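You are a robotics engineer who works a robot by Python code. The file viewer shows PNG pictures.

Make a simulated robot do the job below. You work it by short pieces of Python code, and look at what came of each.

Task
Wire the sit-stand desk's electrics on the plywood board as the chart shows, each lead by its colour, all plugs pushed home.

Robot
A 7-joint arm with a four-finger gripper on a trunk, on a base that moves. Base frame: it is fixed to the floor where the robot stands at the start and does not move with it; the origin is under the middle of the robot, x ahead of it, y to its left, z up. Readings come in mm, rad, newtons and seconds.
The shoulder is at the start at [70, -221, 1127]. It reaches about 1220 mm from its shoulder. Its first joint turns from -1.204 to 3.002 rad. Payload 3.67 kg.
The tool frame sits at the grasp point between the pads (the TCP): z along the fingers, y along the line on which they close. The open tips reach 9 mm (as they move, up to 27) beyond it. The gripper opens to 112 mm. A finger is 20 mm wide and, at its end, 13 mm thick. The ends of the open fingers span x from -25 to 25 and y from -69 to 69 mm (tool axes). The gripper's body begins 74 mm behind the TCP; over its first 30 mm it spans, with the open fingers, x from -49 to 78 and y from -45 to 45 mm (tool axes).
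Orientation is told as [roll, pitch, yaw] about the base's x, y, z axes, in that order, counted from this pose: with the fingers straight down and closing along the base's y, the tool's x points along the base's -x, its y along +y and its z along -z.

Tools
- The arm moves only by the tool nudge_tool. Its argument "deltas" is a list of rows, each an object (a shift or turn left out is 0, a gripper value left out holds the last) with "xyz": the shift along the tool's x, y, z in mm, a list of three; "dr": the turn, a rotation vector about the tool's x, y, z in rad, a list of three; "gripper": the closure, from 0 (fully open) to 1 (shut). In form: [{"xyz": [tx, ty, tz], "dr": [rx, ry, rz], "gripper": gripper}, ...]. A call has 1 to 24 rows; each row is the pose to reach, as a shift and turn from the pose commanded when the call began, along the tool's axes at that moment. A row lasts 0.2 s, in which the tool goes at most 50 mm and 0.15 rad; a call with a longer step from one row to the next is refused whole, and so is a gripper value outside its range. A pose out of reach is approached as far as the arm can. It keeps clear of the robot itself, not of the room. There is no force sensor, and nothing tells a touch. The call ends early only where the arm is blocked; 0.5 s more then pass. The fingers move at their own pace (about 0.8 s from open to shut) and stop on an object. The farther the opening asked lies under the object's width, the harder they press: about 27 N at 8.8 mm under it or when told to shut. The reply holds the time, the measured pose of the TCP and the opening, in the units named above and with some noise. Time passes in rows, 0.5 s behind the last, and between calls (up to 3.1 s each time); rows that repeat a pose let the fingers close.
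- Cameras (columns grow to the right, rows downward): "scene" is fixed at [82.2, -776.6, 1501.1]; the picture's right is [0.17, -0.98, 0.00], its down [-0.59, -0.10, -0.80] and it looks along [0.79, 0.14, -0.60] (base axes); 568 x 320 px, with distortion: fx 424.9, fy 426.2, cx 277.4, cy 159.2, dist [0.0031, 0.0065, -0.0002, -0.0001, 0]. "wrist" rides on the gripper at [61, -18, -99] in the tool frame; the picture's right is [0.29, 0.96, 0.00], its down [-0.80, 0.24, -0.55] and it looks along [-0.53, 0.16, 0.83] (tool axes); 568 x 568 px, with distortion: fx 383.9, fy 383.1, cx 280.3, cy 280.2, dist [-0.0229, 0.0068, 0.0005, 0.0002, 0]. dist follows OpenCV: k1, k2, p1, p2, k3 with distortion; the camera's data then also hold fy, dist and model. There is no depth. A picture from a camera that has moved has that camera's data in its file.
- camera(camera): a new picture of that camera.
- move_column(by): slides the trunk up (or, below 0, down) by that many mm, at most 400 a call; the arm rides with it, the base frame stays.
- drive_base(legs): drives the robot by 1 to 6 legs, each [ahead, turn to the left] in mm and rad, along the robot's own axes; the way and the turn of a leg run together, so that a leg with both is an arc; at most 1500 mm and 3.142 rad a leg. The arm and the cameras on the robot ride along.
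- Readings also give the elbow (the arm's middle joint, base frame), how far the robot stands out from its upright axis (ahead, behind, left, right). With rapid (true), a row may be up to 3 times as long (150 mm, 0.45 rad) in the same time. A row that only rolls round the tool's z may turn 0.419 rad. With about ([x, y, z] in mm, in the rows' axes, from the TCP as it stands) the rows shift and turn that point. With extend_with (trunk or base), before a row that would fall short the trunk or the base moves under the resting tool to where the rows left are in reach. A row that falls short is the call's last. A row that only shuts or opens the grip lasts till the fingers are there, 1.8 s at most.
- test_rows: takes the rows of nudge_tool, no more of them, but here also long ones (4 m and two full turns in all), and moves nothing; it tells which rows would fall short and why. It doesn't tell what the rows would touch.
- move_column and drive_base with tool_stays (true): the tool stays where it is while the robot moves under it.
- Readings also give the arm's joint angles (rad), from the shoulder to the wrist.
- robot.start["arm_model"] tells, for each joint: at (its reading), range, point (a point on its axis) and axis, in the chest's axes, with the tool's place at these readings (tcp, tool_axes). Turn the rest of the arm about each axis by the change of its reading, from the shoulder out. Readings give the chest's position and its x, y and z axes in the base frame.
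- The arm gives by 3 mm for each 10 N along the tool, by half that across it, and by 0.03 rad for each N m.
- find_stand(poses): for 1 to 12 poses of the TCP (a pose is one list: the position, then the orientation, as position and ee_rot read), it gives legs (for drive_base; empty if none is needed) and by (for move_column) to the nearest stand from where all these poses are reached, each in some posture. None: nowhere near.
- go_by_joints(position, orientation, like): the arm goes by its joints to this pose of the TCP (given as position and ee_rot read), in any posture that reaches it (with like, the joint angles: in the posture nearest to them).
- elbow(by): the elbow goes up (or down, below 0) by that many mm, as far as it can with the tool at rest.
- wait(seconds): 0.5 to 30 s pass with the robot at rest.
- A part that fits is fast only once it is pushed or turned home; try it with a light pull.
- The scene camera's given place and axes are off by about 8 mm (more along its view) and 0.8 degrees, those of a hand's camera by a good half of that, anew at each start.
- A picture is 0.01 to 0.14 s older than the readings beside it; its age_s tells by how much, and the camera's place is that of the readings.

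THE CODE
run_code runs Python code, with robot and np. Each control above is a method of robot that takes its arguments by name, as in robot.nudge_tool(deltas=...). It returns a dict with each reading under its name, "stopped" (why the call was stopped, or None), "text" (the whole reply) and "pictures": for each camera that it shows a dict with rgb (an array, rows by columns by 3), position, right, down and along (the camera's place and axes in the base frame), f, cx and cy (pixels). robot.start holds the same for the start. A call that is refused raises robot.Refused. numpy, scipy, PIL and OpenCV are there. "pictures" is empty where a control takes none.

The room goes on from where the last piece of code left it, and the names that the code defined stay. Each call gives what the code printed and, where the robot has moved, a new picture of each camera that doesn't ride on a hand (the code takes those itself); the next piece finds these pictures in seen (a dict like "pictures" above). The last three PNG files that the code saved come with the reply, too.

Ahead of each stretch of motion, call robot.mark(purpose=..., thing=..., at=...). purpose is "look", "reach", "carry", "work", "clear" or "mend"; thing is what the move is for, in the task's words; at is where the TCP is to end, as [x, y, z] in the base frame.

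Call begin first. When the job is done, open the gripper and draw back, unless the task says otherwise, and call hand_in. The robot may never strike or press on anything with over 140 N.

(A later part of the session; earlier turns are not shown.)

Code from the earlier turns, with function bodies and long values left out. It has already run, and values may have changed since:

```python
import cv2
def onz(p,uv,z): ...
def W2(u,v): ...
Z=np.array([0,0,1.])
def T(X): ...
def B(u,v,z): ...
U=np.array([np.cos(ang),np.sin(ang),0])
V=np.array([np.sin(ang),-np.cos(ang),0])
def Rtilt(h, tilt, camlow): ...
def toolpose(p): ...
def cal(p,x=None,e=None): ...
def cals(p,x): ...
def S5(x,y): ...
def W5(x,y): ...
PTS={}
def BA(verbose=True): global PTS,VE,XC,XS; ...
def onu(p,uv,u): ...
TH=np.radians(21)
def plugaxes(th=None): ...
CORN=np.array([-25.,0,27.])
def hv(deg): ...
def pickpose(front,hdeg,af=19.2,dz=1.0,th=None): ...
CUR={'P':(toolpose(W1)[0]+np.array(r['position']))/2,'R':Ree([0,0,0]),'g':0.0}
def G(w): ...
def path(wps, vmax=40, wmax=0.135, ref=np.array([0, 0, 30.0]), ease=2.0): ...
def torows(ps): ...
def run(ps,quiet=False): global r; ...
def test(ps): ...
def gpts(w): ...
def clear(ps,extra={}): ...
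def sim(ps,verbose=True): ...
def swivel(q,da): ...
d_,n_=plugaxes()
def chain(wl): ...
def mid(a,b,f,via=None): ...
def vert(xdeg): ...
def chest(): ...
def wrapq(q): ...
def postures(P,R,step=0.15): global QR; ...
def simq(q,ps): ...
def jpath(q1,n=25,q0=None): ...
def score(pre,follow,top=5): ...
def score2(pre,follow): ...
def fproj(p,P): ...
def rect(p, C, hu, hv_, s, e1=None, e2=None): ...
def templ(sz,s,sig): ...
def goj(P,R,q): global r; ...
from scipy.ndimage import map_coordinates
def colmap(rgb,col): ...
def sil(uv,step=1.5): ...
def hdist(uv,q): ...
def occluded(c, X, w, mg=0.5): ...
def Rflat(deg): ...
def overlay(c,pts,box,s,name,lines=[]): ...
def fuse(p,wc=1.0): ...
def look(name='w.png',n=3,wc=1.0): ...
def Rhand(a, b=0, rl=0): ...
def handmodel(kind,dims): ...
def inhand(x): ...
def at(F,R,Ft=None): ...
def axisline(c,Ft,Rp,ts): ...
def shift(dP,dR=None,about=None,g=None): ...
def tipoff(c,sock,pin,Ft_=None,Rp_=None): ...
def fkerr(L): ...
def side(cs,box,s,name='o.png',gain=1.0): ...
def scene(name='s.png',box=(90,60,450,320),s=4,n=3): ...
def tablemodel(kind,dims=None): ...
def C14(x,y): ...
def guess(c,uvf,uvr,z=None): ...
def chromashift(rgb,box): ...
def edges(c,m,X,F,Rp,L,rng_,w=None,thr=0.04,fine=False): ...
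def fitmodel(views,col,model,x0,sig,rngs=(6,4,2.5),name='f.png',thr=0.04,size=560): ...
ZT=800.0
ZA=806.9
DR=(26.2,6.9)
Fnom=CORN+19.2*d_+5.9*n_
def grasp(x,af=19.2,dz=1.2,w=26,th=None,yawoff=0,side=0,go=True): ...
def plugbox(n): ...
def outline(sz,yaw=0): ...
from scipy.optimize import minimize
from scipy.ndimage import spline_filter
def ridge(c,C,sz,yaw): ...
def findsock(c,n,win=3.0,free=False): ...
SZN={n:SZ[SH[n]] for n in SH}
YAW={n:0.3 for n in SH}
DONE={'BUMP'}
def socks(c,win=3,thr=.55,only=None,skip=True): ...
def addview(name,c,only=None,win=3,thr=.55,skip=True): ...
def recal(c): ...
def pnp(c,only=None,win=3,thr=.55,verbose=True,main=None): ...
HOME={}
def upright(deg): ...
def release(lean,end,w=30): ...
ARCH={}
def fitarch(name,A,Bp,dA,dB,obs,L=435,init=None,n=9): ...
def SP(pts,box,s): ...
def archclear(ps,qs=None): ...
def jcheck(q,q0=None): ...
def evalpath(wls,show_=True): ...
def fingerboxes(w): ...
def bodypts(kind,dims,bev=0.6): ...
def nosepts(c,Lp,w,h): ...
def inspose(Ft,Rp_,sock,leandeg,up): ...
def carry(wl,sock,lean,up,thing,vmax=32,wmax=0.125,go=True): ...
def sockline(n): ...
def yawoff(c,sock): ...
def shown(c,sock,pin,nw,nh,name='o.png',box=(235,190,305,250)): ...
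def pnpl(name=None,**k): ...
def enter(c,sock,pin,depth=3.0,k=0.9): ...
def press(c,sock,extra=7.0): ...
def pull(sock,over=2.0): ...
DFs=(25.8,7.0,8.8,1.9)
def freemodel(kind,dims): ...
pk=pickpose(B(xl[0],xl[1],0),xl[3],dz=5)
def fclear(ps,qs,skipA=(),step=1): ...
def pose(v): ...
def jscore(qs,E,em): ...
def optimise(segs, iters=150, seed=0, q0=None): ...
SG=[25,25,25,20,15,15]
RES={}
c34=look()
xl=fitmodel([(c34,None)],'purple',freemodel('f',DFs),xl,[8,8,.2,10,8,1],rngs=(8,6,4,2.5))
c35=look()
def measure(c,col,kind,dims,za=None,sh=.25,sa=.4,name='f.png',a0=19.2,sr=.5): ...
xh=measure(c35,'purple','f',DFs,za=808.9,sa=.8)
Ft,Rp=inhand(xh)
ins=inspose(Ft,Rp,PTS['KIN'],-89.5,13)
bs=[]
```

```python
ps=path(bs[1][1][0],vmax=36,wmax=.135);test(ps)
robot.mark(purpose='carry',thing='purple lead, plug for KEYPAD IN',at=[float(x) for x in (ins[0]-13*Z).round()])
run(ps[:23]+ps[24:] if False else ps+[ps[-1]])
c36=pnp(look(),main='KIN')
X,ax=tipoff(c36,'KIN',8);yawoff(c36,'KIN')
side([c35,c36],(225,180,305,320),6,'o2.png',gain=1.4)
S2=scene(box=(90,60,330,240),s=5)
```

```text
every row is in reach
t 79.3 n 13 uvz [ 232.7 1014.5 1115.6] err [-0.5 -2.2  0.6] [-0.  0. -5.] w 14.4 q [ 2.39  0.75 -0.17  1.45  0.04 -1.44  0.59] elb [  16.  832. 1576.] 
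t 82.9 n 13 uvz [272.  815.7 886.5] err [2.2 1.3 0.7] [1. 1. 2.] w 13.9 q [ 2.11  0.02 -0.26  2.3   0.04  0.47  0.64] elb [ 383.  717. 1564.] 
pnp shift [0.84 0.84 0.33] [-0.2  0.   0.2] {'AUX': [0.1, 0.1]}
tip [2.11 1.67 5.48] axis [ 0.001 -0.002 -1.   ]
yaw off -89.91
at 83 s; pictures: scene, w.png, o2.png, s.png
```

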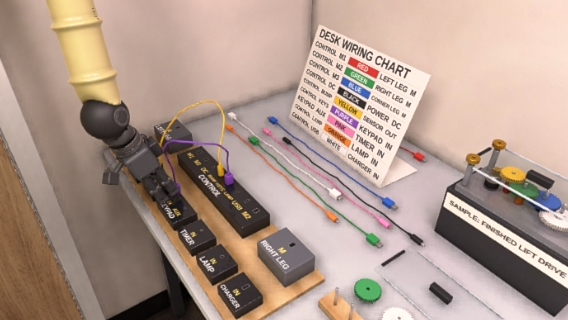

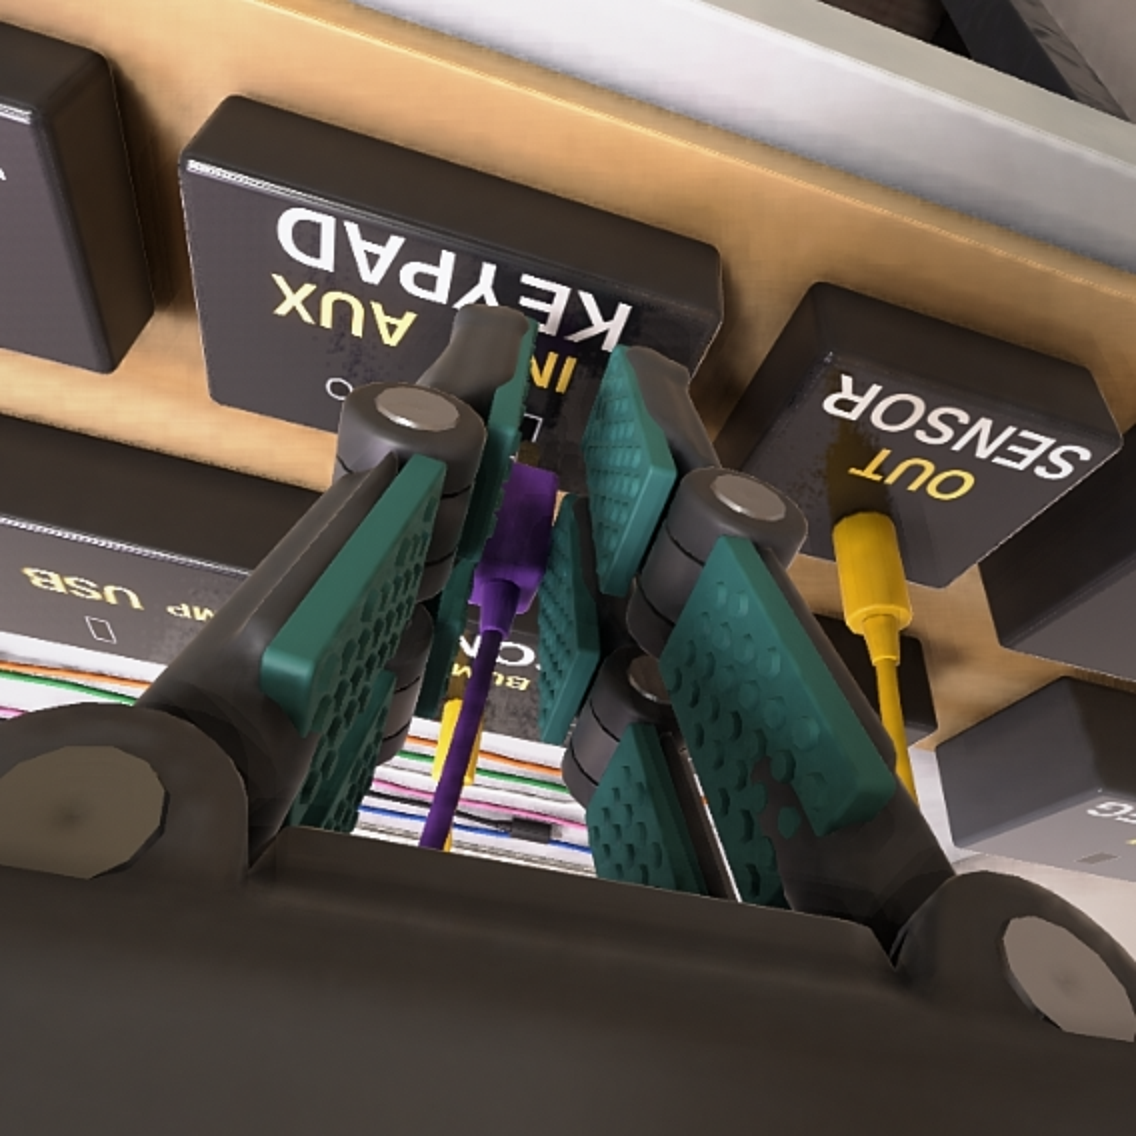

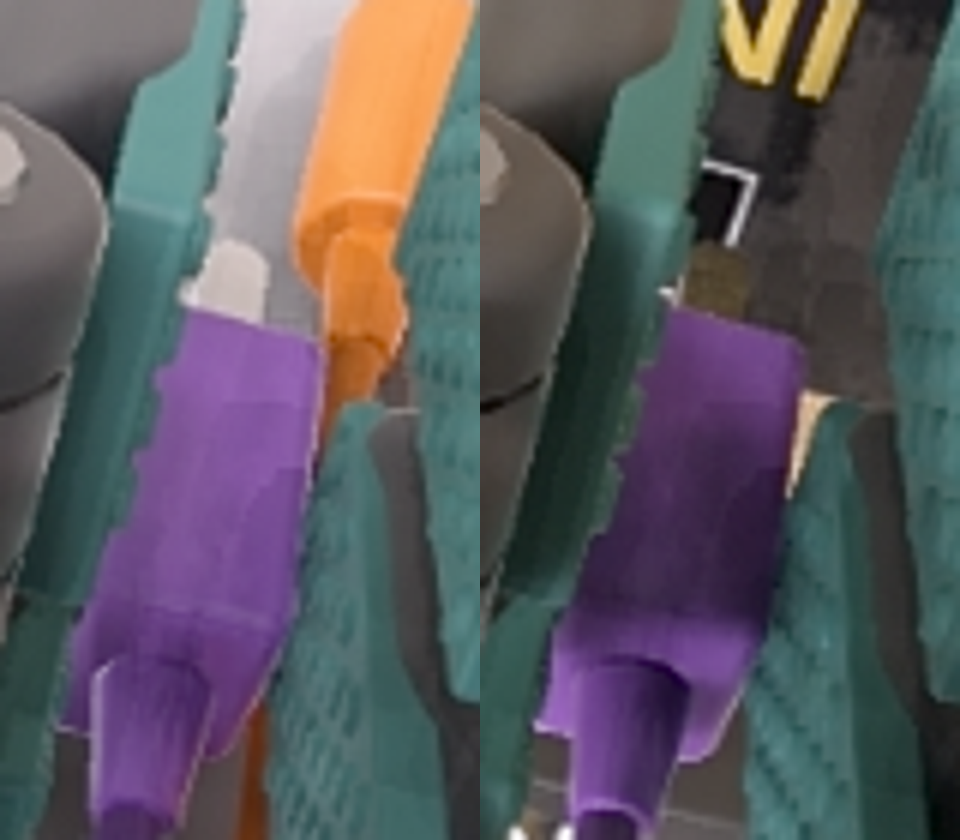

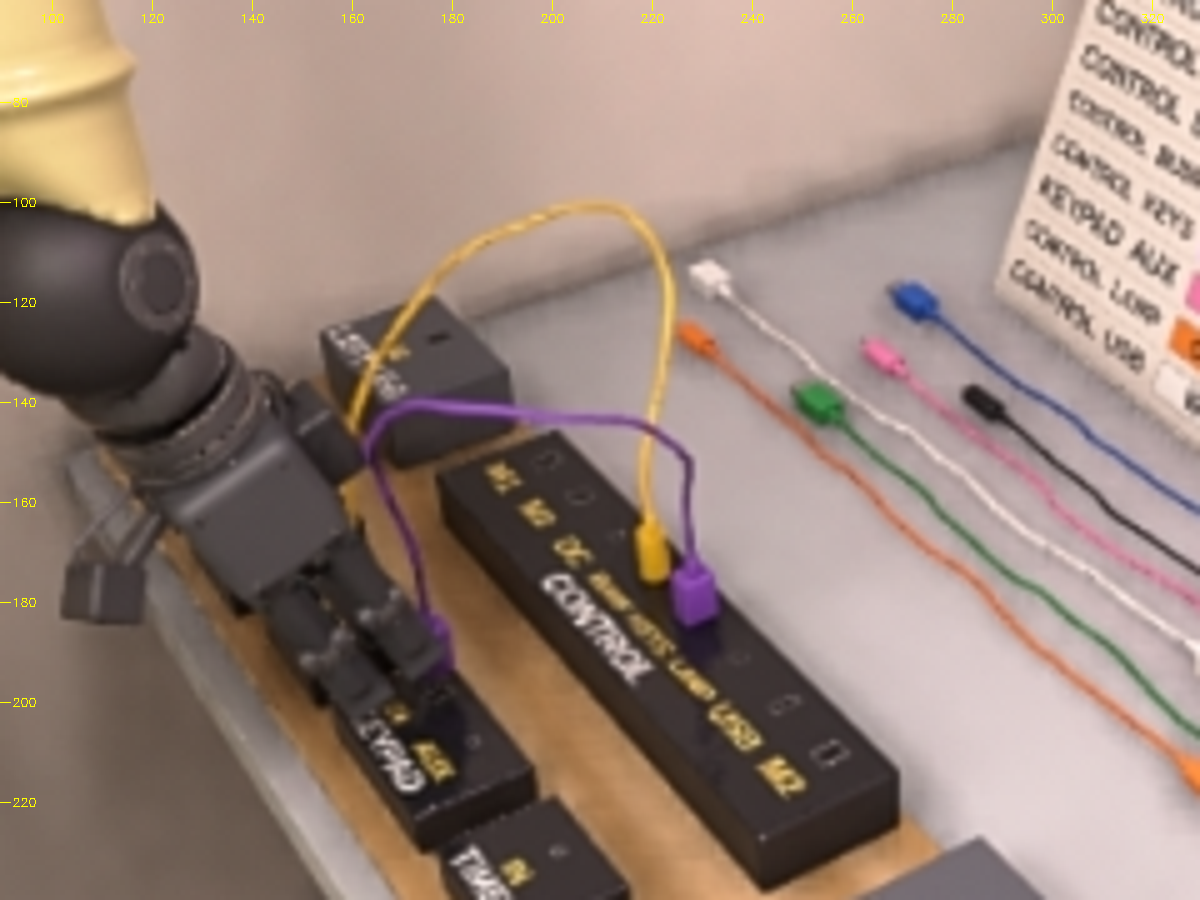

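```python
HELD={}
def vismask(c,n):
    p=PTS[n]+outline(SZN[n],YAW[n])[0];ok=np.ones(len(p),bool)
    if 'w' in c: ok&=~occluded(c,p,c['w'],0.6)
    if HELD.get('dims') is not None:
        k,dm,nz=HELD['kind'],HELD['dims'],HELD['nose'];W_=lambda X:c['Pt']+(Ft+X@Rp.T)@c['Rt'].T;uv=fproj(c,p)
        ok&=hdist(fproj(c,W_(bodypts(k,dm))),uv)>1.5
        ok&=hdist(fproj(c,W_(np.array([(x,a*nz[1],b*nz[2]) for x in(0,nz[0]-.5) for a in(-1,1) for b in(-1,1)]))),uv)>1.0
    return ok
def ridge(c,C,sz,yaw,ok=None):
    if 'lg' not in c: c['lg']=spline_filter(np.log(cv2.cvtColor(c['rgb'],cv2.COLOR_RGB2GRAY).astype('f8')+25))
    p,n=outline(sz,yaw)
    if ok is not None:p=p[ok];n=n[ok]
    C=np.asarray(C)[...,None,:];a=fproj(c,C+p);t=np.cross(n,Z);b=fproj(c,C+p+.3*t)-a;b=np.stack([b[...,1],-b[...,0]],-1);b/=np.linalg.norm(b,axis=-1,keepdims=True)
    f=lambda q:map_coordinates(c['lg'],[q[...,1],q[...,0]],order=3,prefilter=False,mode='nearest')
    m,l,r_=f(a),f(a+1.5*b),f(a-1.5*b);v=m-(l+r_)/2-0.3*np.abs(l-r_)
    return np.tanh(np.clip(v,-.02,None)/.5).mean(-1)
def findsock(c,n,win=3.0):
    C=PTS[n];uv=fproj(c,C)
    if not(10<uv[0]<557 and 10<uv[1]<557) or (C-c['position'])@c['along']<0:return None
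    if uv[1]>405+(uv[0]-140)*.17:return None
    ok=vismask(c,n);nn=outline(SZN[n],YAW[n])[1][ok][:,:2]
    if ok.mean()<.28 or np.linalg.eigvalsh(nn.T@nn)[0]<3.5:return None
    g=np.arange(-win,win+.01,.25);Cs=C+g[:,None,None]*U+g[None,:,None]*V;m=ridge(c,Cs,SZN[n],YAW[n],ok);i,j=np.unravel_index(m.argmax(),m.shape)
    f=lambda x:-ridge(c,C+x[0]*U+x[1]*V,SZN[n],YAW[n],ok);x0=np.r_[g[i],g[j]]
    s=minimize(f,x0,method='Nelder-Mead',options=dict(xatol=.01,fatol=1e-4,initial_simplex=np.vstack([x0,x0+.2*np.eye(2)])))
    return (fproj(c,C+s.x[0]*U+s.x[1]*V),float(ok.mean()),s.x[:2],float(-s.fun))
HELD.update(kind='f',dims=DFs,nose=(8,2.25,6))
def refit(c,col,xh,name='f.png'):
    return fitmodel([(c,c['w'])],col,handmodel(HELD['kind'],HELD['dims']),xh,[.3,.15,.5,.3,1,.5],rngs=(2.5,),name=name,thr=.02)
xh2=refit(c36,'purple',xh);xh=xh2;Ft,Rp=inhand(xh)
for n in('KIN','AUX','USB'):print(n,findsock(c36,n,3))
c36=pnp(c36,main='KIN');X,ax=tipoff(c36,'KIN',8);shown(c36,'KIN',8,2.25,6)
```

```text
fit [18.81  2.45 -0.42 20.82 -0.21 -0.23] n [64] med px 0.23
KIN None
AUX (array([169.245, 193.965]), 0.9583333333333334, array([-0.018, -0.053]), 0.8758693194737261)
USB (array([ 50.095, 314.618]), 1.0, array([ 0.353, -0.465]), 0.710058872139332)
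pnp shift [0.85 0.66 0.52] [-0.4 -0.1 -0.1] {'USB': [-0.1, 0.1], 'AUX': [0.2, 0.1]}
tip [1.92 1.43 5.55] axis [-0.005 -0.001 -1.   ]
at 83 s; pictures: f.png, o.png
```

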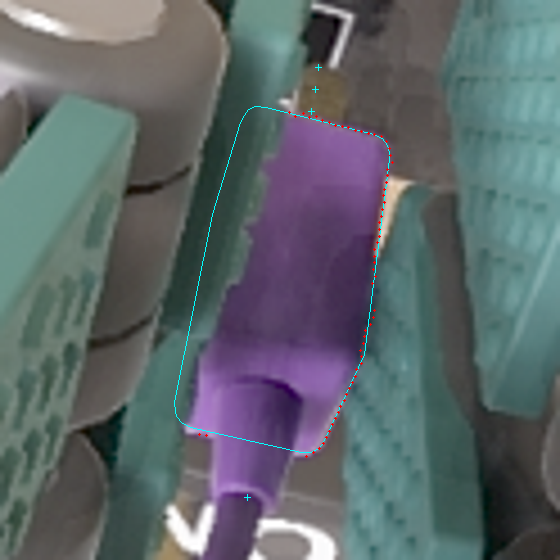

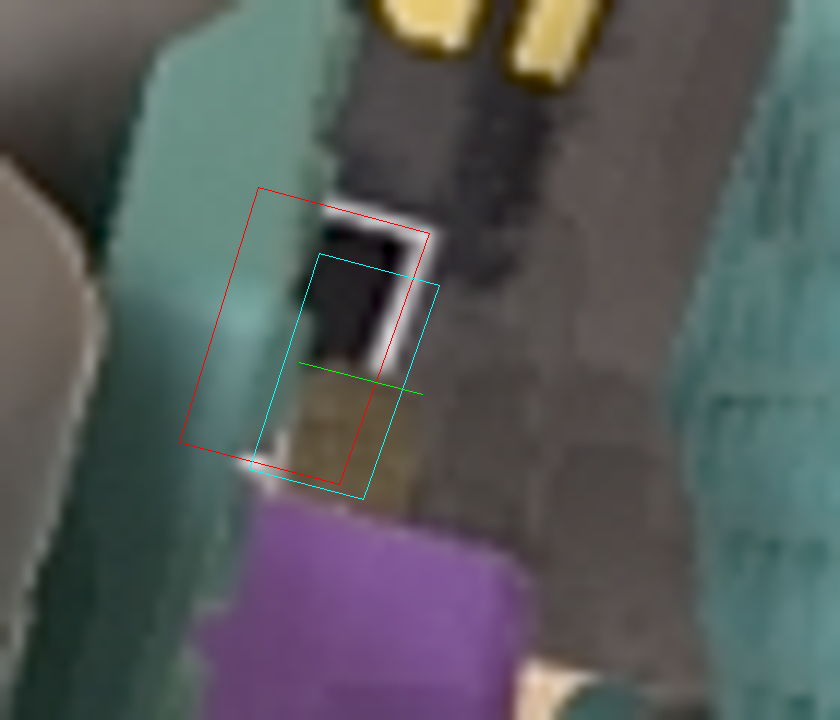

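```python
xh[2]+=.35;Ft,Rp=inhand(xh);X,ax=tipoff(c36,'KIN',8)
robot.mark(purpose='work',thing='purple plug into KEYPAD IN',at=[float(x) for x in (CUR['P']-13*Z).round()])
def hover(c,sock,pin,h=1.2,k=.9):
    X,ax=tipoff(c,sock,pin);dxy=-X*[1,1,0]*k;dz=X[2]-h
    run([shift(dxy*.8-dz*.45*Z),shift(dxy-dz*Z)])
    c2=pnp(look(None),main=sock);X,ax=tipoff(c2,sock,pin);return c2,X
c37,X=hover(c36,'KIN',8);shown(c37,'KIN',8,2.25,6)
```

```text
tip [2.27 1.44 5.55] axis [-0.005 -0.001 -1.   ]
tip [2.27 1.44 5.55] axis [-0.005 -0.001 -1.   ]
t 83.8 n 2 uvz [268.7 814.7 882.2] err [1.  1.6 0.8] [1. 1. 2.] w 13.9 q [ 2.1   0.02 -0.26  2.31  0.04  0.48  0.64] elb [ 382.  719. 1556.] 
pnp shift [0.75 0.87 0.9 ] [-0.2  0.1  0.1] {'KIN': [0.0, 0.0]}
tip [-0.1  -0.27  1.62] axis [-0.006 -0.002 -1.   ]
at 84 s; pictures: scene, o.png
```

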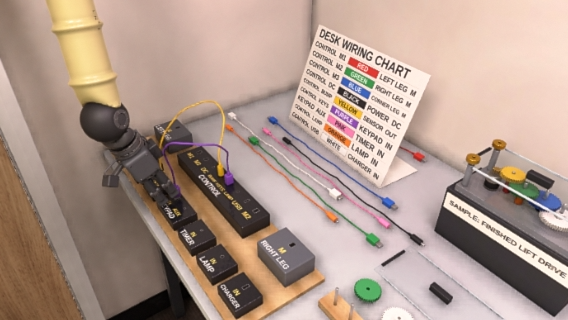

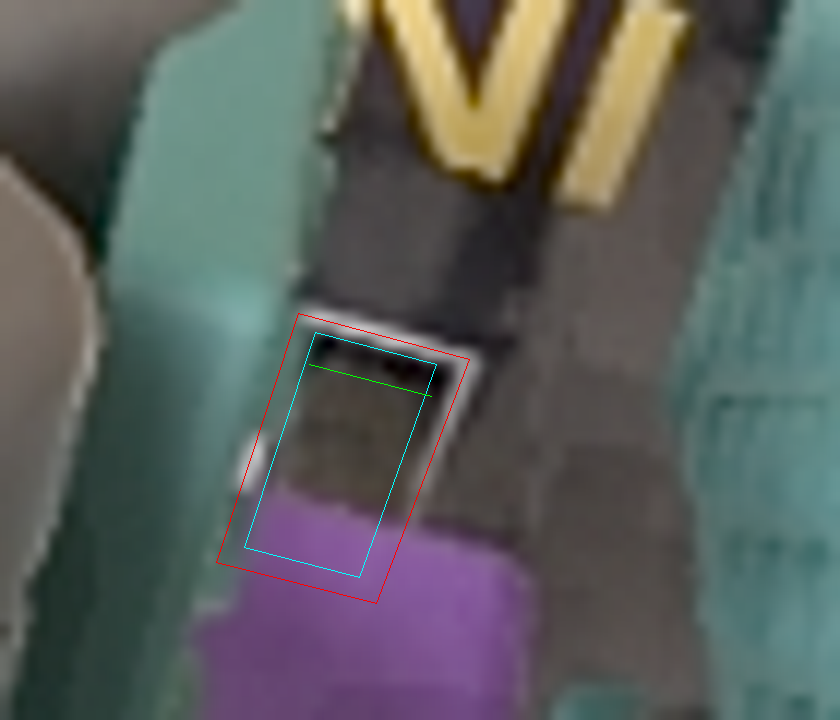

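```python
c38,X=enter(c37,'KIN',8,depth=5)
side([c37,c38],(225,170,305,320),6,gain=1.6)
```

```text
tip [-0.1  -0.27  1.62] axis [-0.006 -0.002 -1.   ]
t 84.7 n 2 uvz [269.3 814.7 877.8] err [1.4 1.3 3. ] [-7.  2.  4.] w 13.9 q [ 2.09  0.02 -0.25  2.3   0.04  0.49  0.64] elb [ 388.  721. 1550.] 
pnp shift [0.31 0.18 0.1 ] [-0.1 -0.   0.4] {'USB': [0.1, 0.1]}
tip [-0.17  0.56 -3.12] axis [-0.005  0.007 -1.   ]
at 85 s; pictures: scene, o.png
```

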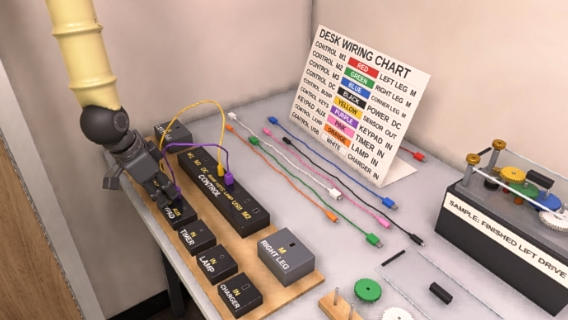

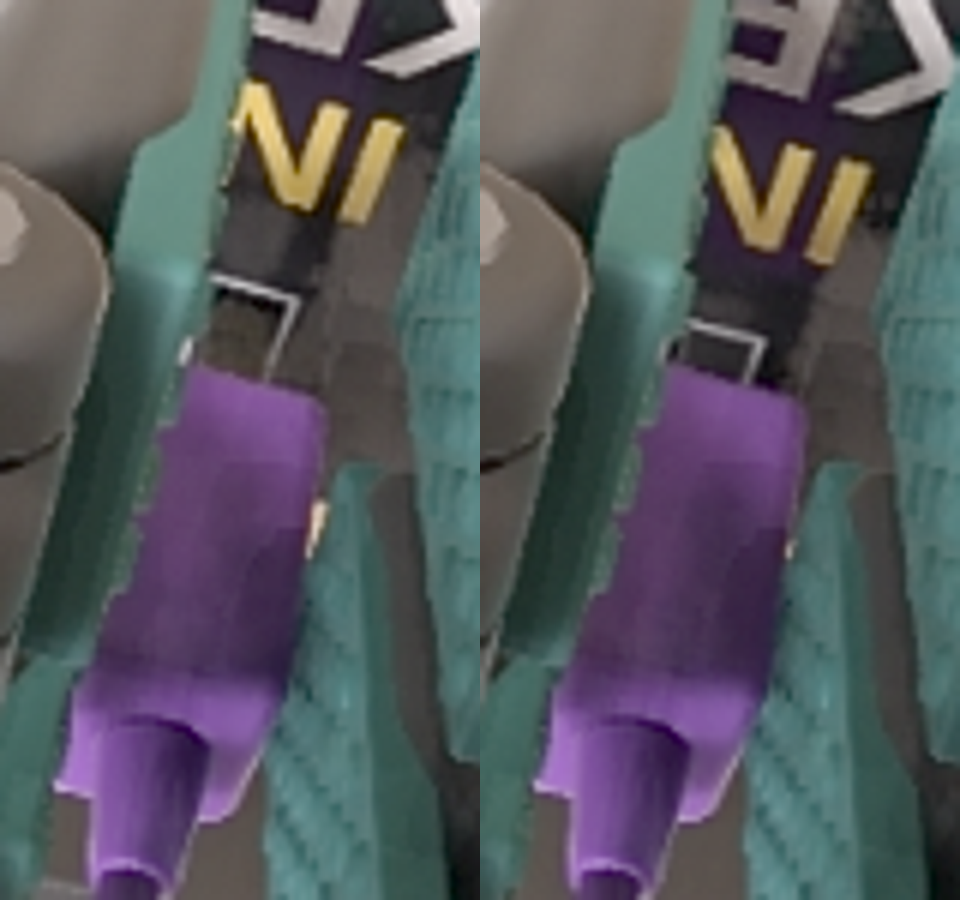

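```python
def press(c,sock,extra=7.5,tilt=0.7):
    X,ax=tipoff(c,sock,0);HOME['z']=c['Pt'][2]-X[2];HOME['tilt']=tilt;D_=CUR['P'][2]-(HOME['z']-extra)
    zs=list(np.arange(3.5,D_-1,3.5))+[D_]
    run([shift(-z*Z,upright(tilt*min(1,z/D_*1.5)),Ft) for z in zs]);c2=pnpl(thr=.5);tipoff(c2,sock,0);HOME['act']=c2['Pt'][2];return c2
def pull(sock,over=2.2):
    dz=HOME['act']+over-CUR['P'][2];t=HOME.get('tilt',0);run([shift(dz*.55*Z,upright(-t*.6),Ft),shift(dz*Z,upright(-t),Ft)]);c2=pnpl(thr=.5);tipoff(c2,sock,0);return c2
c39=press(c38,'KIN',8)
c40=pull('KIN')
side([c39,c40],(225,170,305,320),6,gain=1.6)
```

```text
tip [-0.13  0.5   4.88] axis [-0.005  0.007 -1.   ]
t 85.5 n 3 uvz [269.5 813.8 871.4] err [ 1.7 -0.   6.4] [-22.   1.   4.] w 13.9 q [ 2.07  0.02 -0.25  2.29  0.04  0.5   0.64] elb [ 387.  724. 1546.] 
pnp shift [-0.1   0.05  0.24] [-0.2 -0.2 -0.1] {'USB': [-0.0, 0.1]}
tip [ 0.25 -0.58 -0.47] axis [-0.005  0.012 -1.   ]
t 86.2 n 2 uvz [269.2 814.9 873.2] err [ 1.3  1.5 -0.7] [7. 4. 7.] w 13.9 q [ 2.08  0.04 -0.25  2.3   0.03  0.49  0.63] elb [ 380.  728. 1549.] 
pnp shift [-0.36 -0.07  0.19] [-0.2 -0.2 -0.4] {'USB': [-0.1, 0.0]}
tip [ 0.23 -0.04 -0.18] axis [-0.    -0.009 -1.   ]
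at 86 s; pictures: scene, o.png
```

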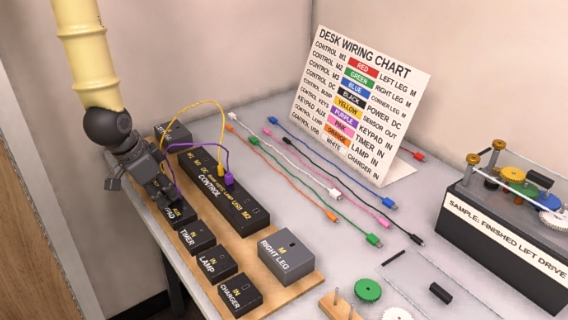

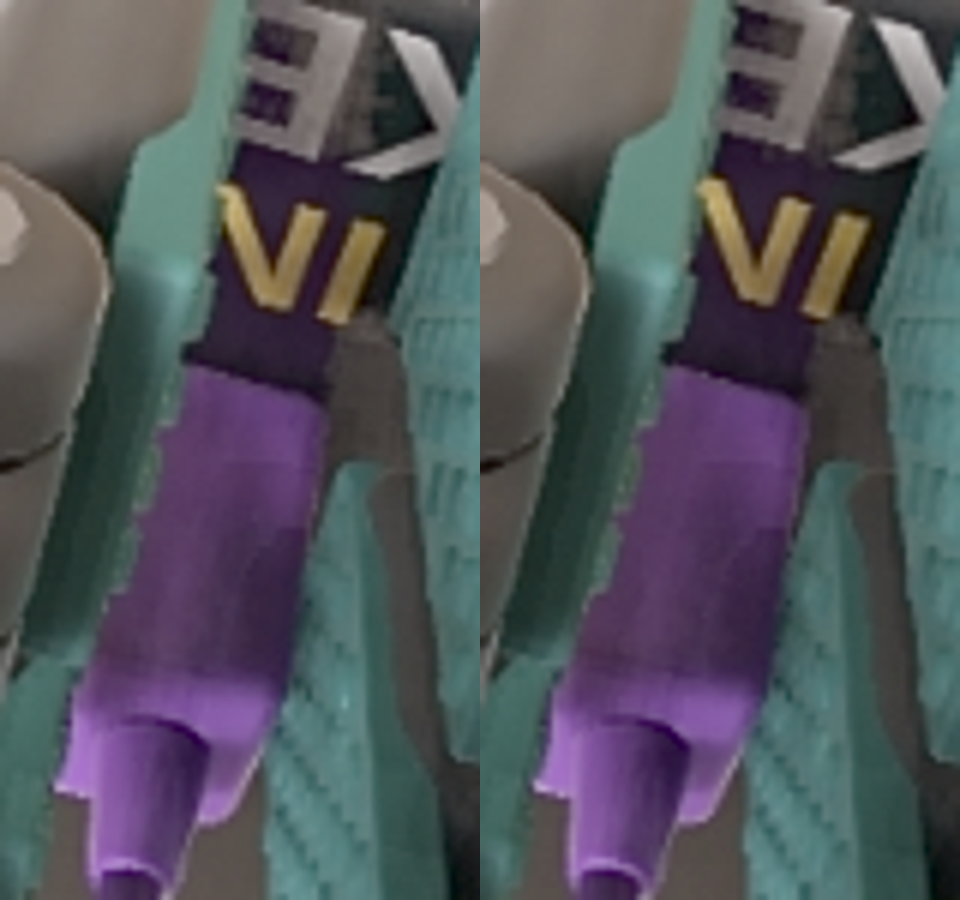

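```python
DONE.add('KIN');plugbox('KIN');HELD.clear();del ARCH['purple']
ps=release(-90,[at(B(240,790,940),CUR['R'])],w=28)
clear(ps[2:]);archclear(ps);sim(ps)
robot.mark(purpose='clear',thing='purple plug in KEYPAD IN',at=[float(x) for x in ps[-1][0].round()])
run(ps)
c41=look();S2=scene(box=(90,60,330,240),s=5)
```

```text
rows 6 clear {'board': (32.4, 0), 'front': (8.7, 0), 'pKIN': (5.4, 0)}
arches {}
sim q end [ 2.32 -0.01 -0.28  2.51  0.01  0.47  0.63] min [ 2.08 -0.02 -0.28  2.3   0.01  0.47  0.63] max [ 2.32  0.03 -0.25  2.51  0.05  0.49  0.64] e 0.003 elbow [ 352.  668. 1651.]
t 88.6 n 8 uvz [240.5 764.1 976.2] err [0.2 1.1 0.7] [ 3. -1. -1.] w 27.9 q [ 2.32 -0.   -0.27  2.51  0.03  0.47  0.61] elb [ 350.  668. 1653.]
at 89 s; pictures: scene, w.png, s.png
```

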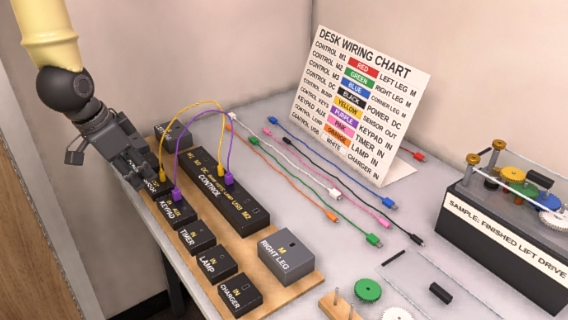

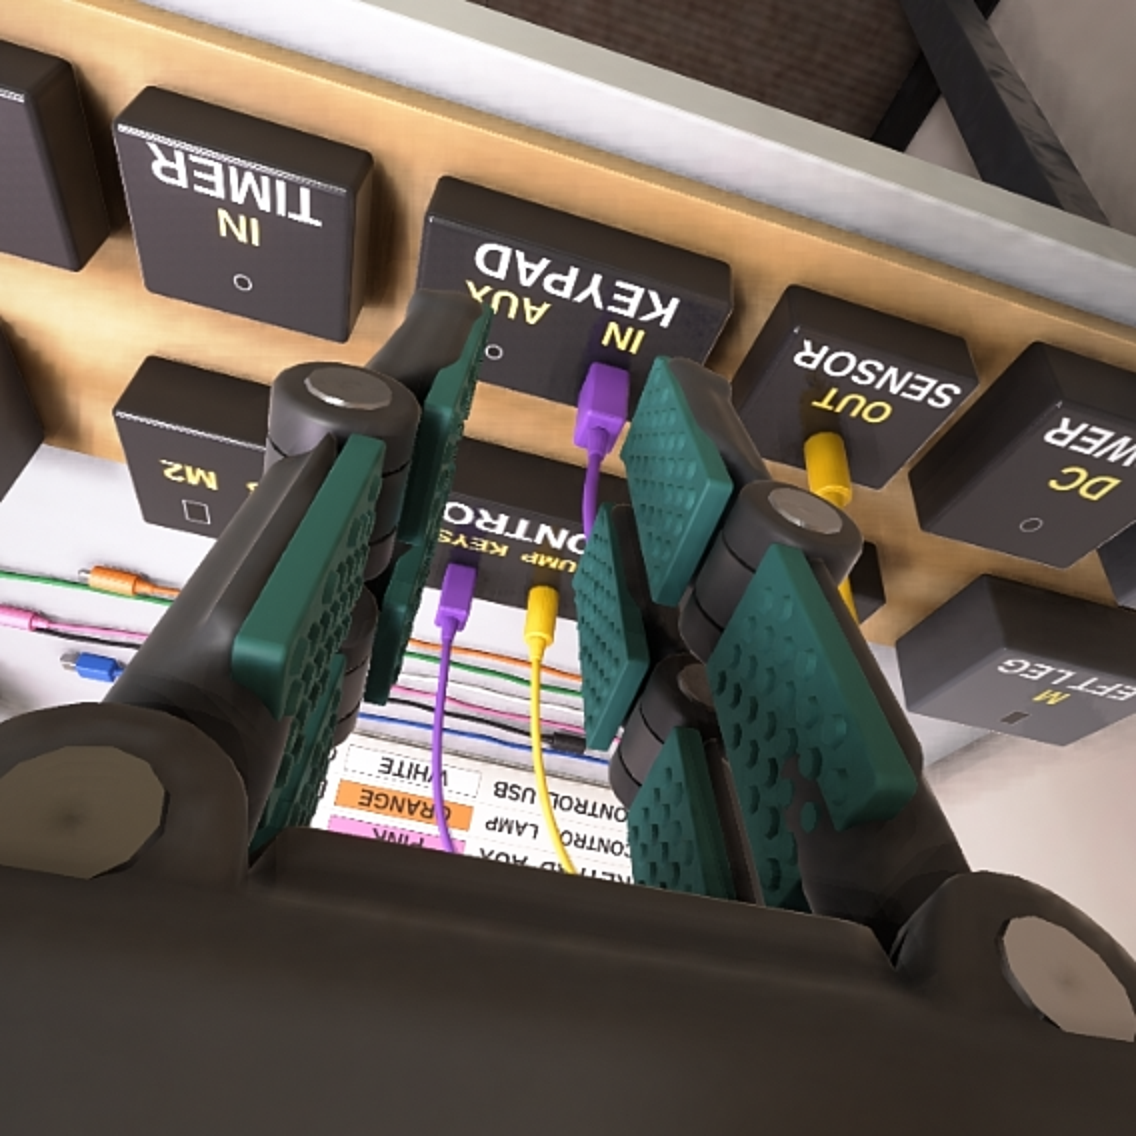

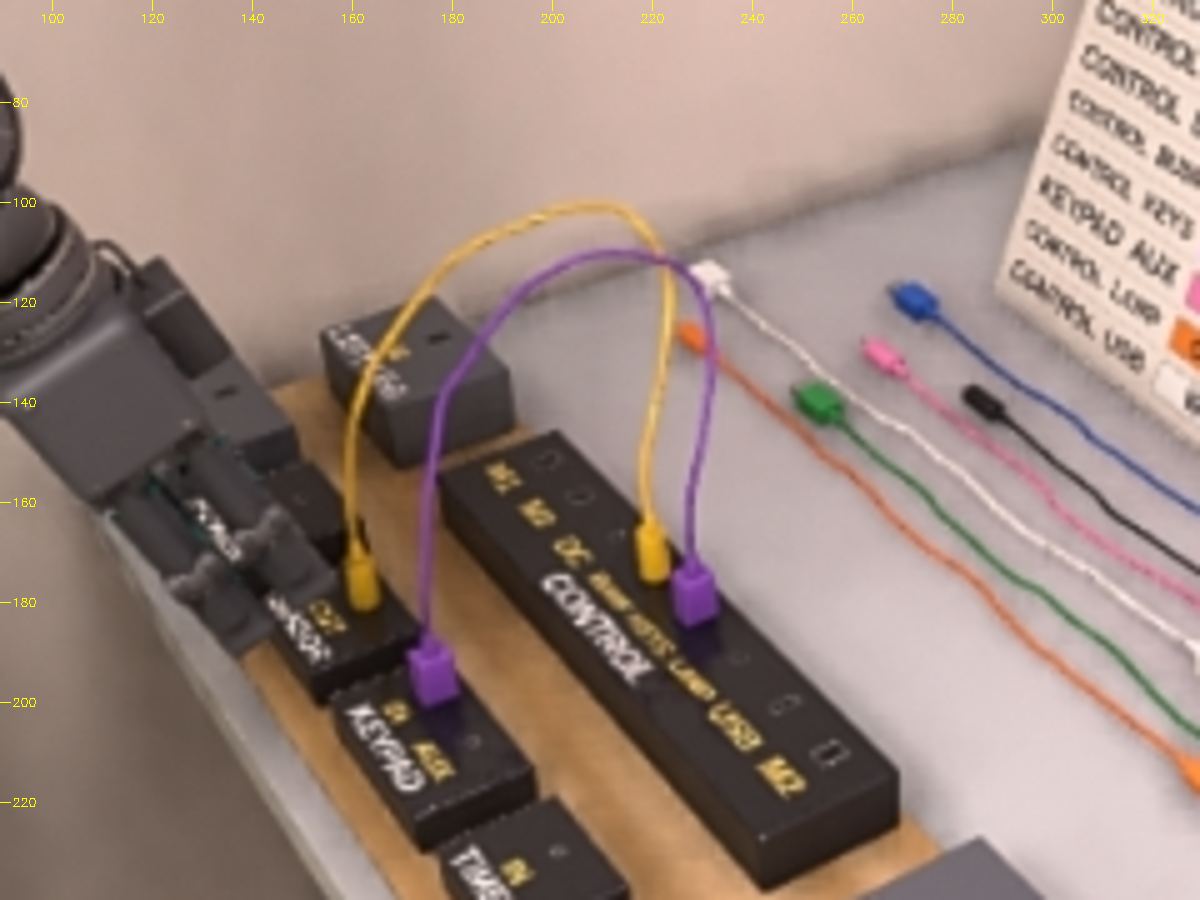

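```python
fitarch('purple',PTS['KEYS']+35*Z,PTS['KIN']+35*Z,Z,Z,[(S2,SP([(691,520),(700,450),(712,370),(706,305),(680,268),(620,254),(565,265),(510,305),(470,355),(440,400),(429,500),(425,600)],(90,60),5)),(c41,SP([(443,680),(437,760),(441,820),(451,852),(590,490),(589,530)],(0,0),2))],init=[B(245,985,950),B(300,1020,1000),B(350,980,1020),B(340,900,990),B(285,855,950)])
addview('W41',c41,['TIMER','AUX','POWER','M2']);BA(False)
pk=pickpose(B(-61,1207,0),180);pre=(pk[0]+55*Z,pk[1]);ins=inspose(Fnom,d_,PTS['TIMER'],-90,20)
wl=[(pk[0]+45*Z-10*U,pk[1]),at(B(-185,1160,1030),Rtilt(hv(188),66,False)),at(B(-30,930,1020),Rtilt(hv(235),30,False)),at(B(120,850,935),Rtilt(hv(265),-12,False)),ins]
qc=score(pre,[[pk],wl],4);jcheck(qc[0])
b1=optimise([dict(via=[([110,900,990,225,10,0],SG),([-20,1150,930,185,55,0],SG)],end=[pre],trim=(0,2)),dict(via=[],end=[pk],trim=(9,9)),
   dict(start=wl[:1],via=[([-185,1160,1030,188,66,0],[5,5,5,5,10,10]),([-30,930,1020,235,30,0],SG),([120,850,935,265,-12,0],[10,10,10,10,10,10])],end=[(ins[0]+22*Z,ins[1]),ins],trim=(2,3))],100)
```

```text
purple [[239.0, 968.0, 882.0], [241.0, 975.0, 920.0], [252.0, 992.0, 953.0], [275.0, 1009.0, 980.0], [306.0, 1009.0, 996.0], [333.0, 985.0, 997.0], [343.0, 950.0, 991.0], [329.0, 915.0, 983.0], [304.0, 886.0, 970.0], [280.0, 866.0, 949.0], [270.0, 851.0, 917.0], [269.0, 845.0, 878.0]] cost 54.6
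W41 {'TIMER': (0.93, [-0.9, 0.5]), 'AUX': (0.94, [-0.9, 0.4]), 'POWER': (0.76, [-1.2, 0.2]), 'M2': (0.77, [-0.7, 0.5])}
-0.22 [ 1.51  0.29 -0.74  1.02 -0.4  -1.05 -0.95] mg 0.09 j6 0.09 dq 0.24 elbow u 19..286 zmin 1219 end [ 2.32  0.76 -0.25  2.4   0.42  0.72 -0.4 ]
-0.23 [ 1.66  0.54 -0.26  1.02 -1.02 -1.25 -0.7 ] mg 0.09 j6 0.10 dq 0.23 elbow u -28..287 zmin 1270 end [ 2.12  0.24 -0.43  2.4  -0.18  0.63  0.57]
-0.23 [ 1.56  0.35 -0.62  1.02 -0.56 -1.09 -0.87] mg 0.09 j6 0.09 dq 0.22 elbow u 82..265 zmin 1236 end [ 2.28  0.62 -0.29  2.4   0.3   0.66 -0.17]
-0.23 [ 1.6   0.41 -0.5   1.02 -0.72 -1.13 -0.81] mg 0.09 j6 0.08 dq 0.21 elbow u 86..242 zmin 1251 end [ 2.23  0.5  -0.33  2.4   0.15  0.63  0.06]
rows 25 clear {'table': (-1.0, 15), 'board': (0.5, 12), 'ctl': (-24.8, 11), 'front': (21.1, 6), 'pBUMP': (27.0, 10), 'pKEYS': (11.4, 9), 'pKIN': (15.3, 4)}
arches {'yellow': (33, 11, 'wrist'), 'purple': (-4, 12, 'wrist')}
tip [[241.0, 795.0, 958.0], [231.0, 877.0, 896.0], [195.0, 958.0, 847.0], [138.0, 1033.0, 816.0], [71.0, 1102.0, 808.0], [7.0, 1160.0, 822.0], [-42.0, 1207.0, 856.0]] elbow u 290.0 357.0
score 1.88 [[110.0, 900.0, 990.0, 225.0, 10.0, 0.0], [-20.0, 1150.0, 930.0, 185.0, 55.0, 0.0], [-185.0, 1160.0, 1030.0, 188.0, 66.0, 0.0], [-30.0, 930.0, 1020.0, 235.0, 30.0, 0.0], [120.0, 850.0, 935.0, 265.0, -12.0, 0.0]]
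   rows,mg,j6,dq,elbow u,u,z,(box,arch) [20.0, 0.0, 0.07, 0.16, 20.0, 337.0, 1325.0, (93, 54)]
   rows,mg,j6,dq,elbow u,u,z,(box,arch) [4.0, 0.77, 1.23, 0.05, 191.0, 194.0, 1268.0, None]
   rows,mg,j6,dq,elbow u,u,z,(box,arch) [27.0, 0.08, 0.08, 0.23, -12.0, 270.0, 1277.0, (54, 125)]
at 89 s; pictures: none, as the robot has not moved
```

```python
ps=path(b1[1][0],vmax=36,wmax=.135);test(ps)
robot.mark(purpose='reach',thing='pink lead, right plug',at=[float(x) for x in pk[0].round()])
run(ps)
c42=look()
x=fitmodel([(c42,None)],'pink',tablemodel('r',DR),[-61,1207,ZA,180],[6,6,.05,8],rngs=(10,7,4,2.5))
```

```text
every row is in reach
t 94.0 n 20 uvz [ -26.1 1209.2  889.7] err [-0.6  2.2  0.7] [ 2. -1. -1.] w 27.9 q [ 1.64  0.51 -0.31  1.   -0.96 -1.23 -0.73] elb [ 197.  884. 1321.] 
fit [ -60.91 1208.5   806.9   180.5 ] n [88] med px 0.14
at 94 s; pictures: scene, w.png, f.png
```

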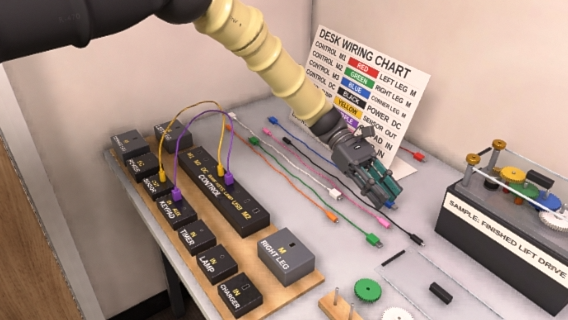

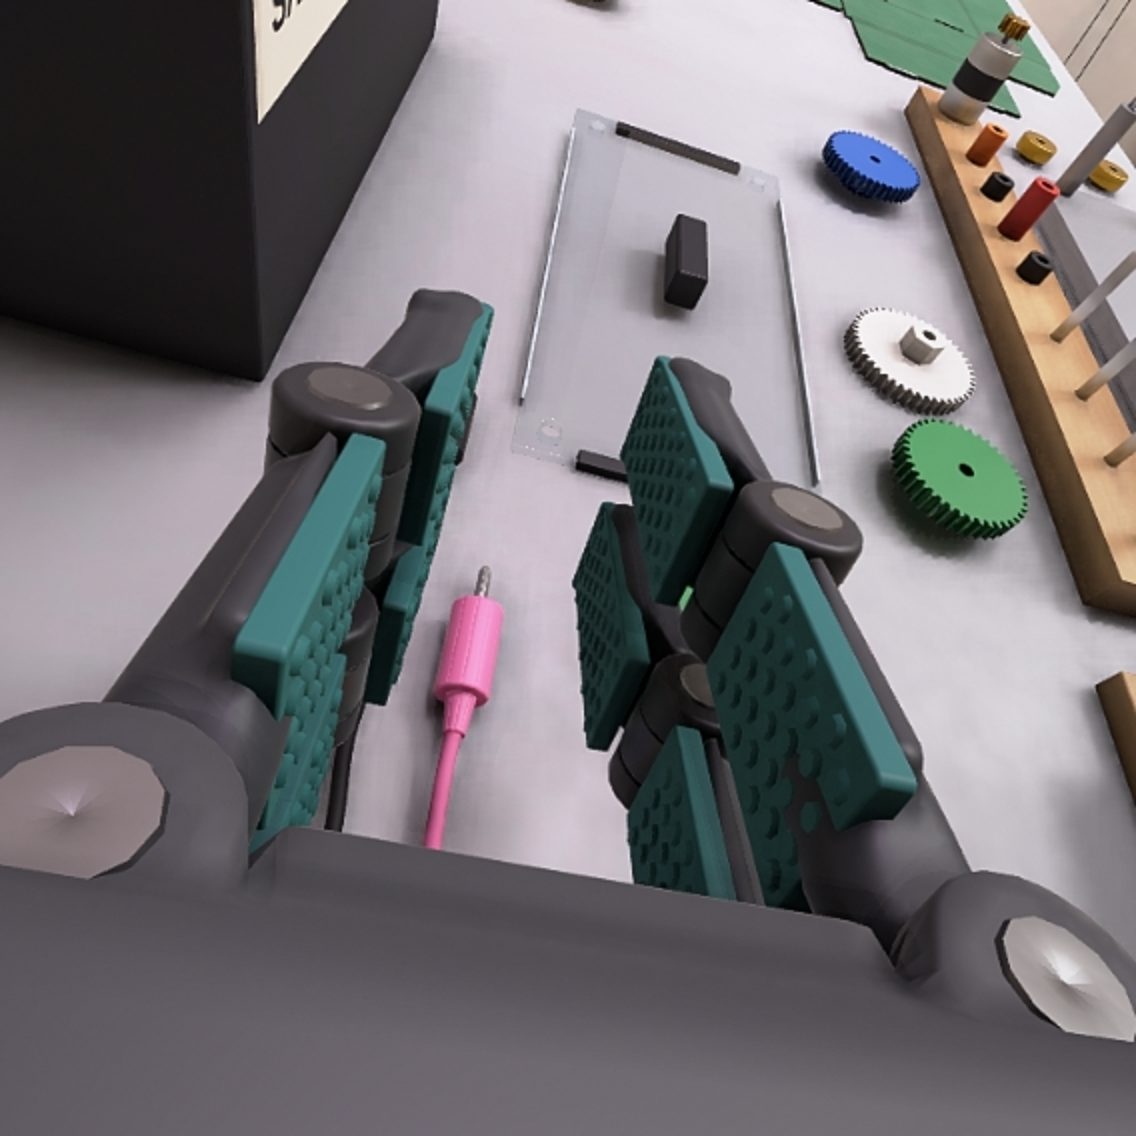

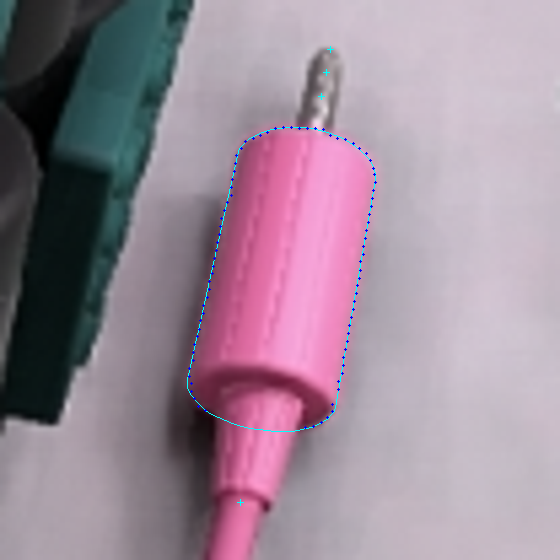

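```python
def grasp(x,c,af=19.6,dz=1.0,w=24,th=None,yawoff=0,side=0,go=True):
    Pg,Rg=pickpose(B(x[0],x[1],0),x[3]+yawoff,af=af,dz=dz,th=th);Pg=Pg+side*Rg[:,1]-0.6*(c['Pt']-CUR['P'])*[1,1,0]
    h=(CUR['P']-Pg)@Z
    ps=path([(Pg+min(20,h*.5)*Z,Rg,G(w)),(Pg,Rg,G(w))],vmax=20);clear(ps)
    if go:run(ps+[(Pg,Rg,G(w)),(Pg,Rg,1.0)])
    return Pg,Rg
print(T(onz(c42,W2(340,780),802)))
Pg,Rg=grasp(x,c42,w=22)
c43=look();HELD.update(kind='r',dims=DR,nose=(14,1.75,1.75))
xh=measure(c43,'pink','r',DR);Ft,Rp=inhand(xh)
```

```text
[ -10.45  1231.894  802.   ]
rows 5 clear {'table': (1.0, 4)}
t 95.9 n 7 uvz [ -24.6 1208.7  834.5] err [0.4 0.9 0.5] [ 3.  0. -2.] w 13.9 q [ 1.51  0.52 -0.26  0.89 -0.92 -1.24 -0.73] elb [ 195.  878. 1264.] 
prior h,a 5.58 20.96
fit [20.92  5.76 -0.28 21.09 -0.12 -0.  ] n [58] med px 0.27
at 96 s; pictures: scene, w.png, f.png
```

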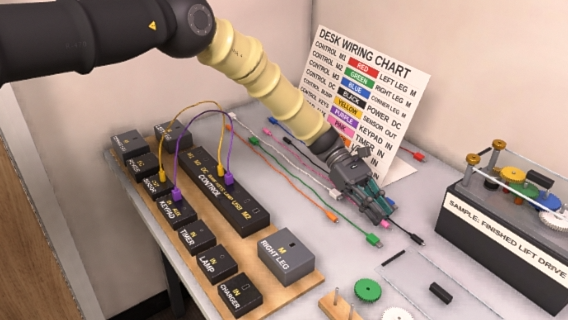

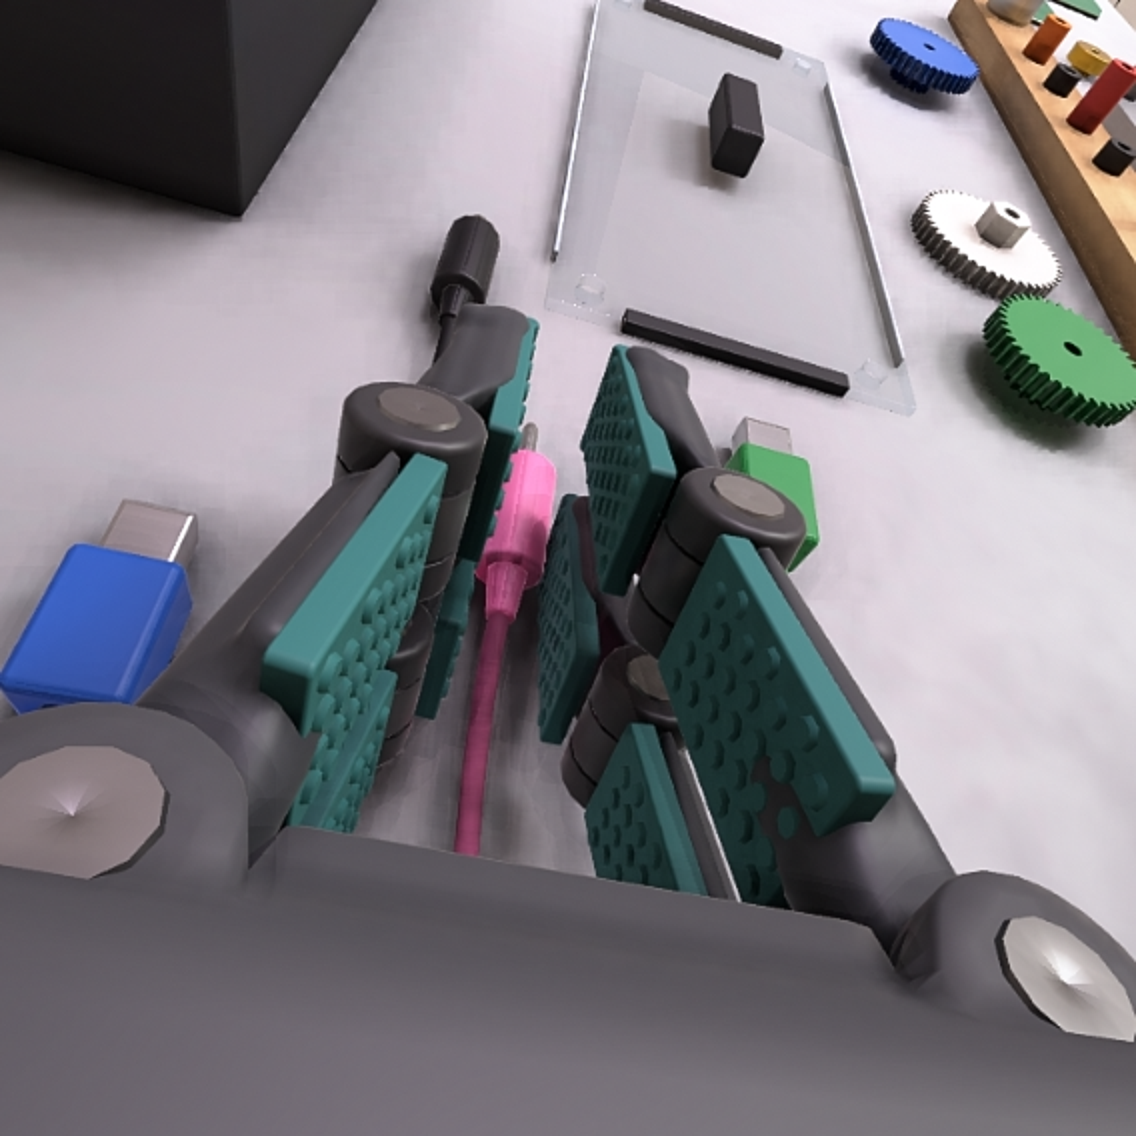

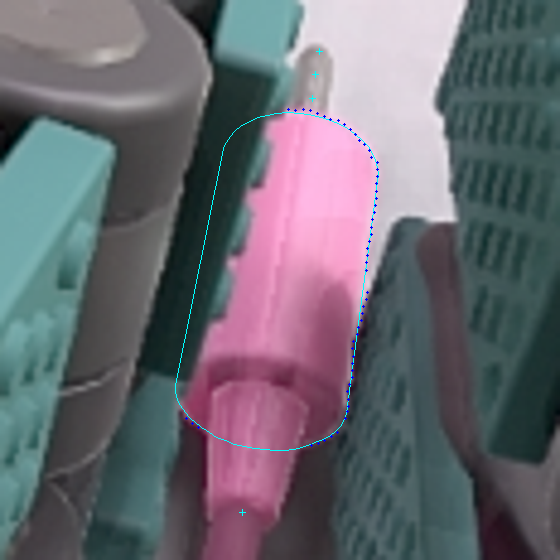

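```python
ins=inspose(Ft,Rp,PTS['TIMER'],-90,20)
wA=[(CUR['P']+40*Z-15*U,CUR['R']),at(B(-185,1160,1030),Rtilt(hv(188),66,False))]
ps,qs=evalpath([wA]);
robot.mark(purpose='carry',thing='pink lead, plug for TIMER IN',at=[float(x) for x in (ins[0]-20*Z).round()])
run(path(wA,vmax=30))
S2=scene(box=(160,20,568,320),s=3)
```

```text
rows 9 clear {'table': (9.9, 0)}
arches {}
margins [0.9  0.92 2.02 0.88 1.85 0.77 2.25] j6min 1.18 dq 0.08 err 0.000 elbow u 122.0 195.0 zmin 1274.0 end [ 2.06  0.6  -0.55  1.33 -1.01 -1.18 -0.76]
t 99.3 n 11 uvz [-151.9 1163.2 1060.3] err [-0.6 -1.5  1.4] [ 3. -1.  2.] w 13.9 q [ 2.06  0.59 -0.55  1.33 -1.01 -1.18 -0.76] elb [ 121.  867. 1499.]
at 99 s; pictures: scene, s.png
```

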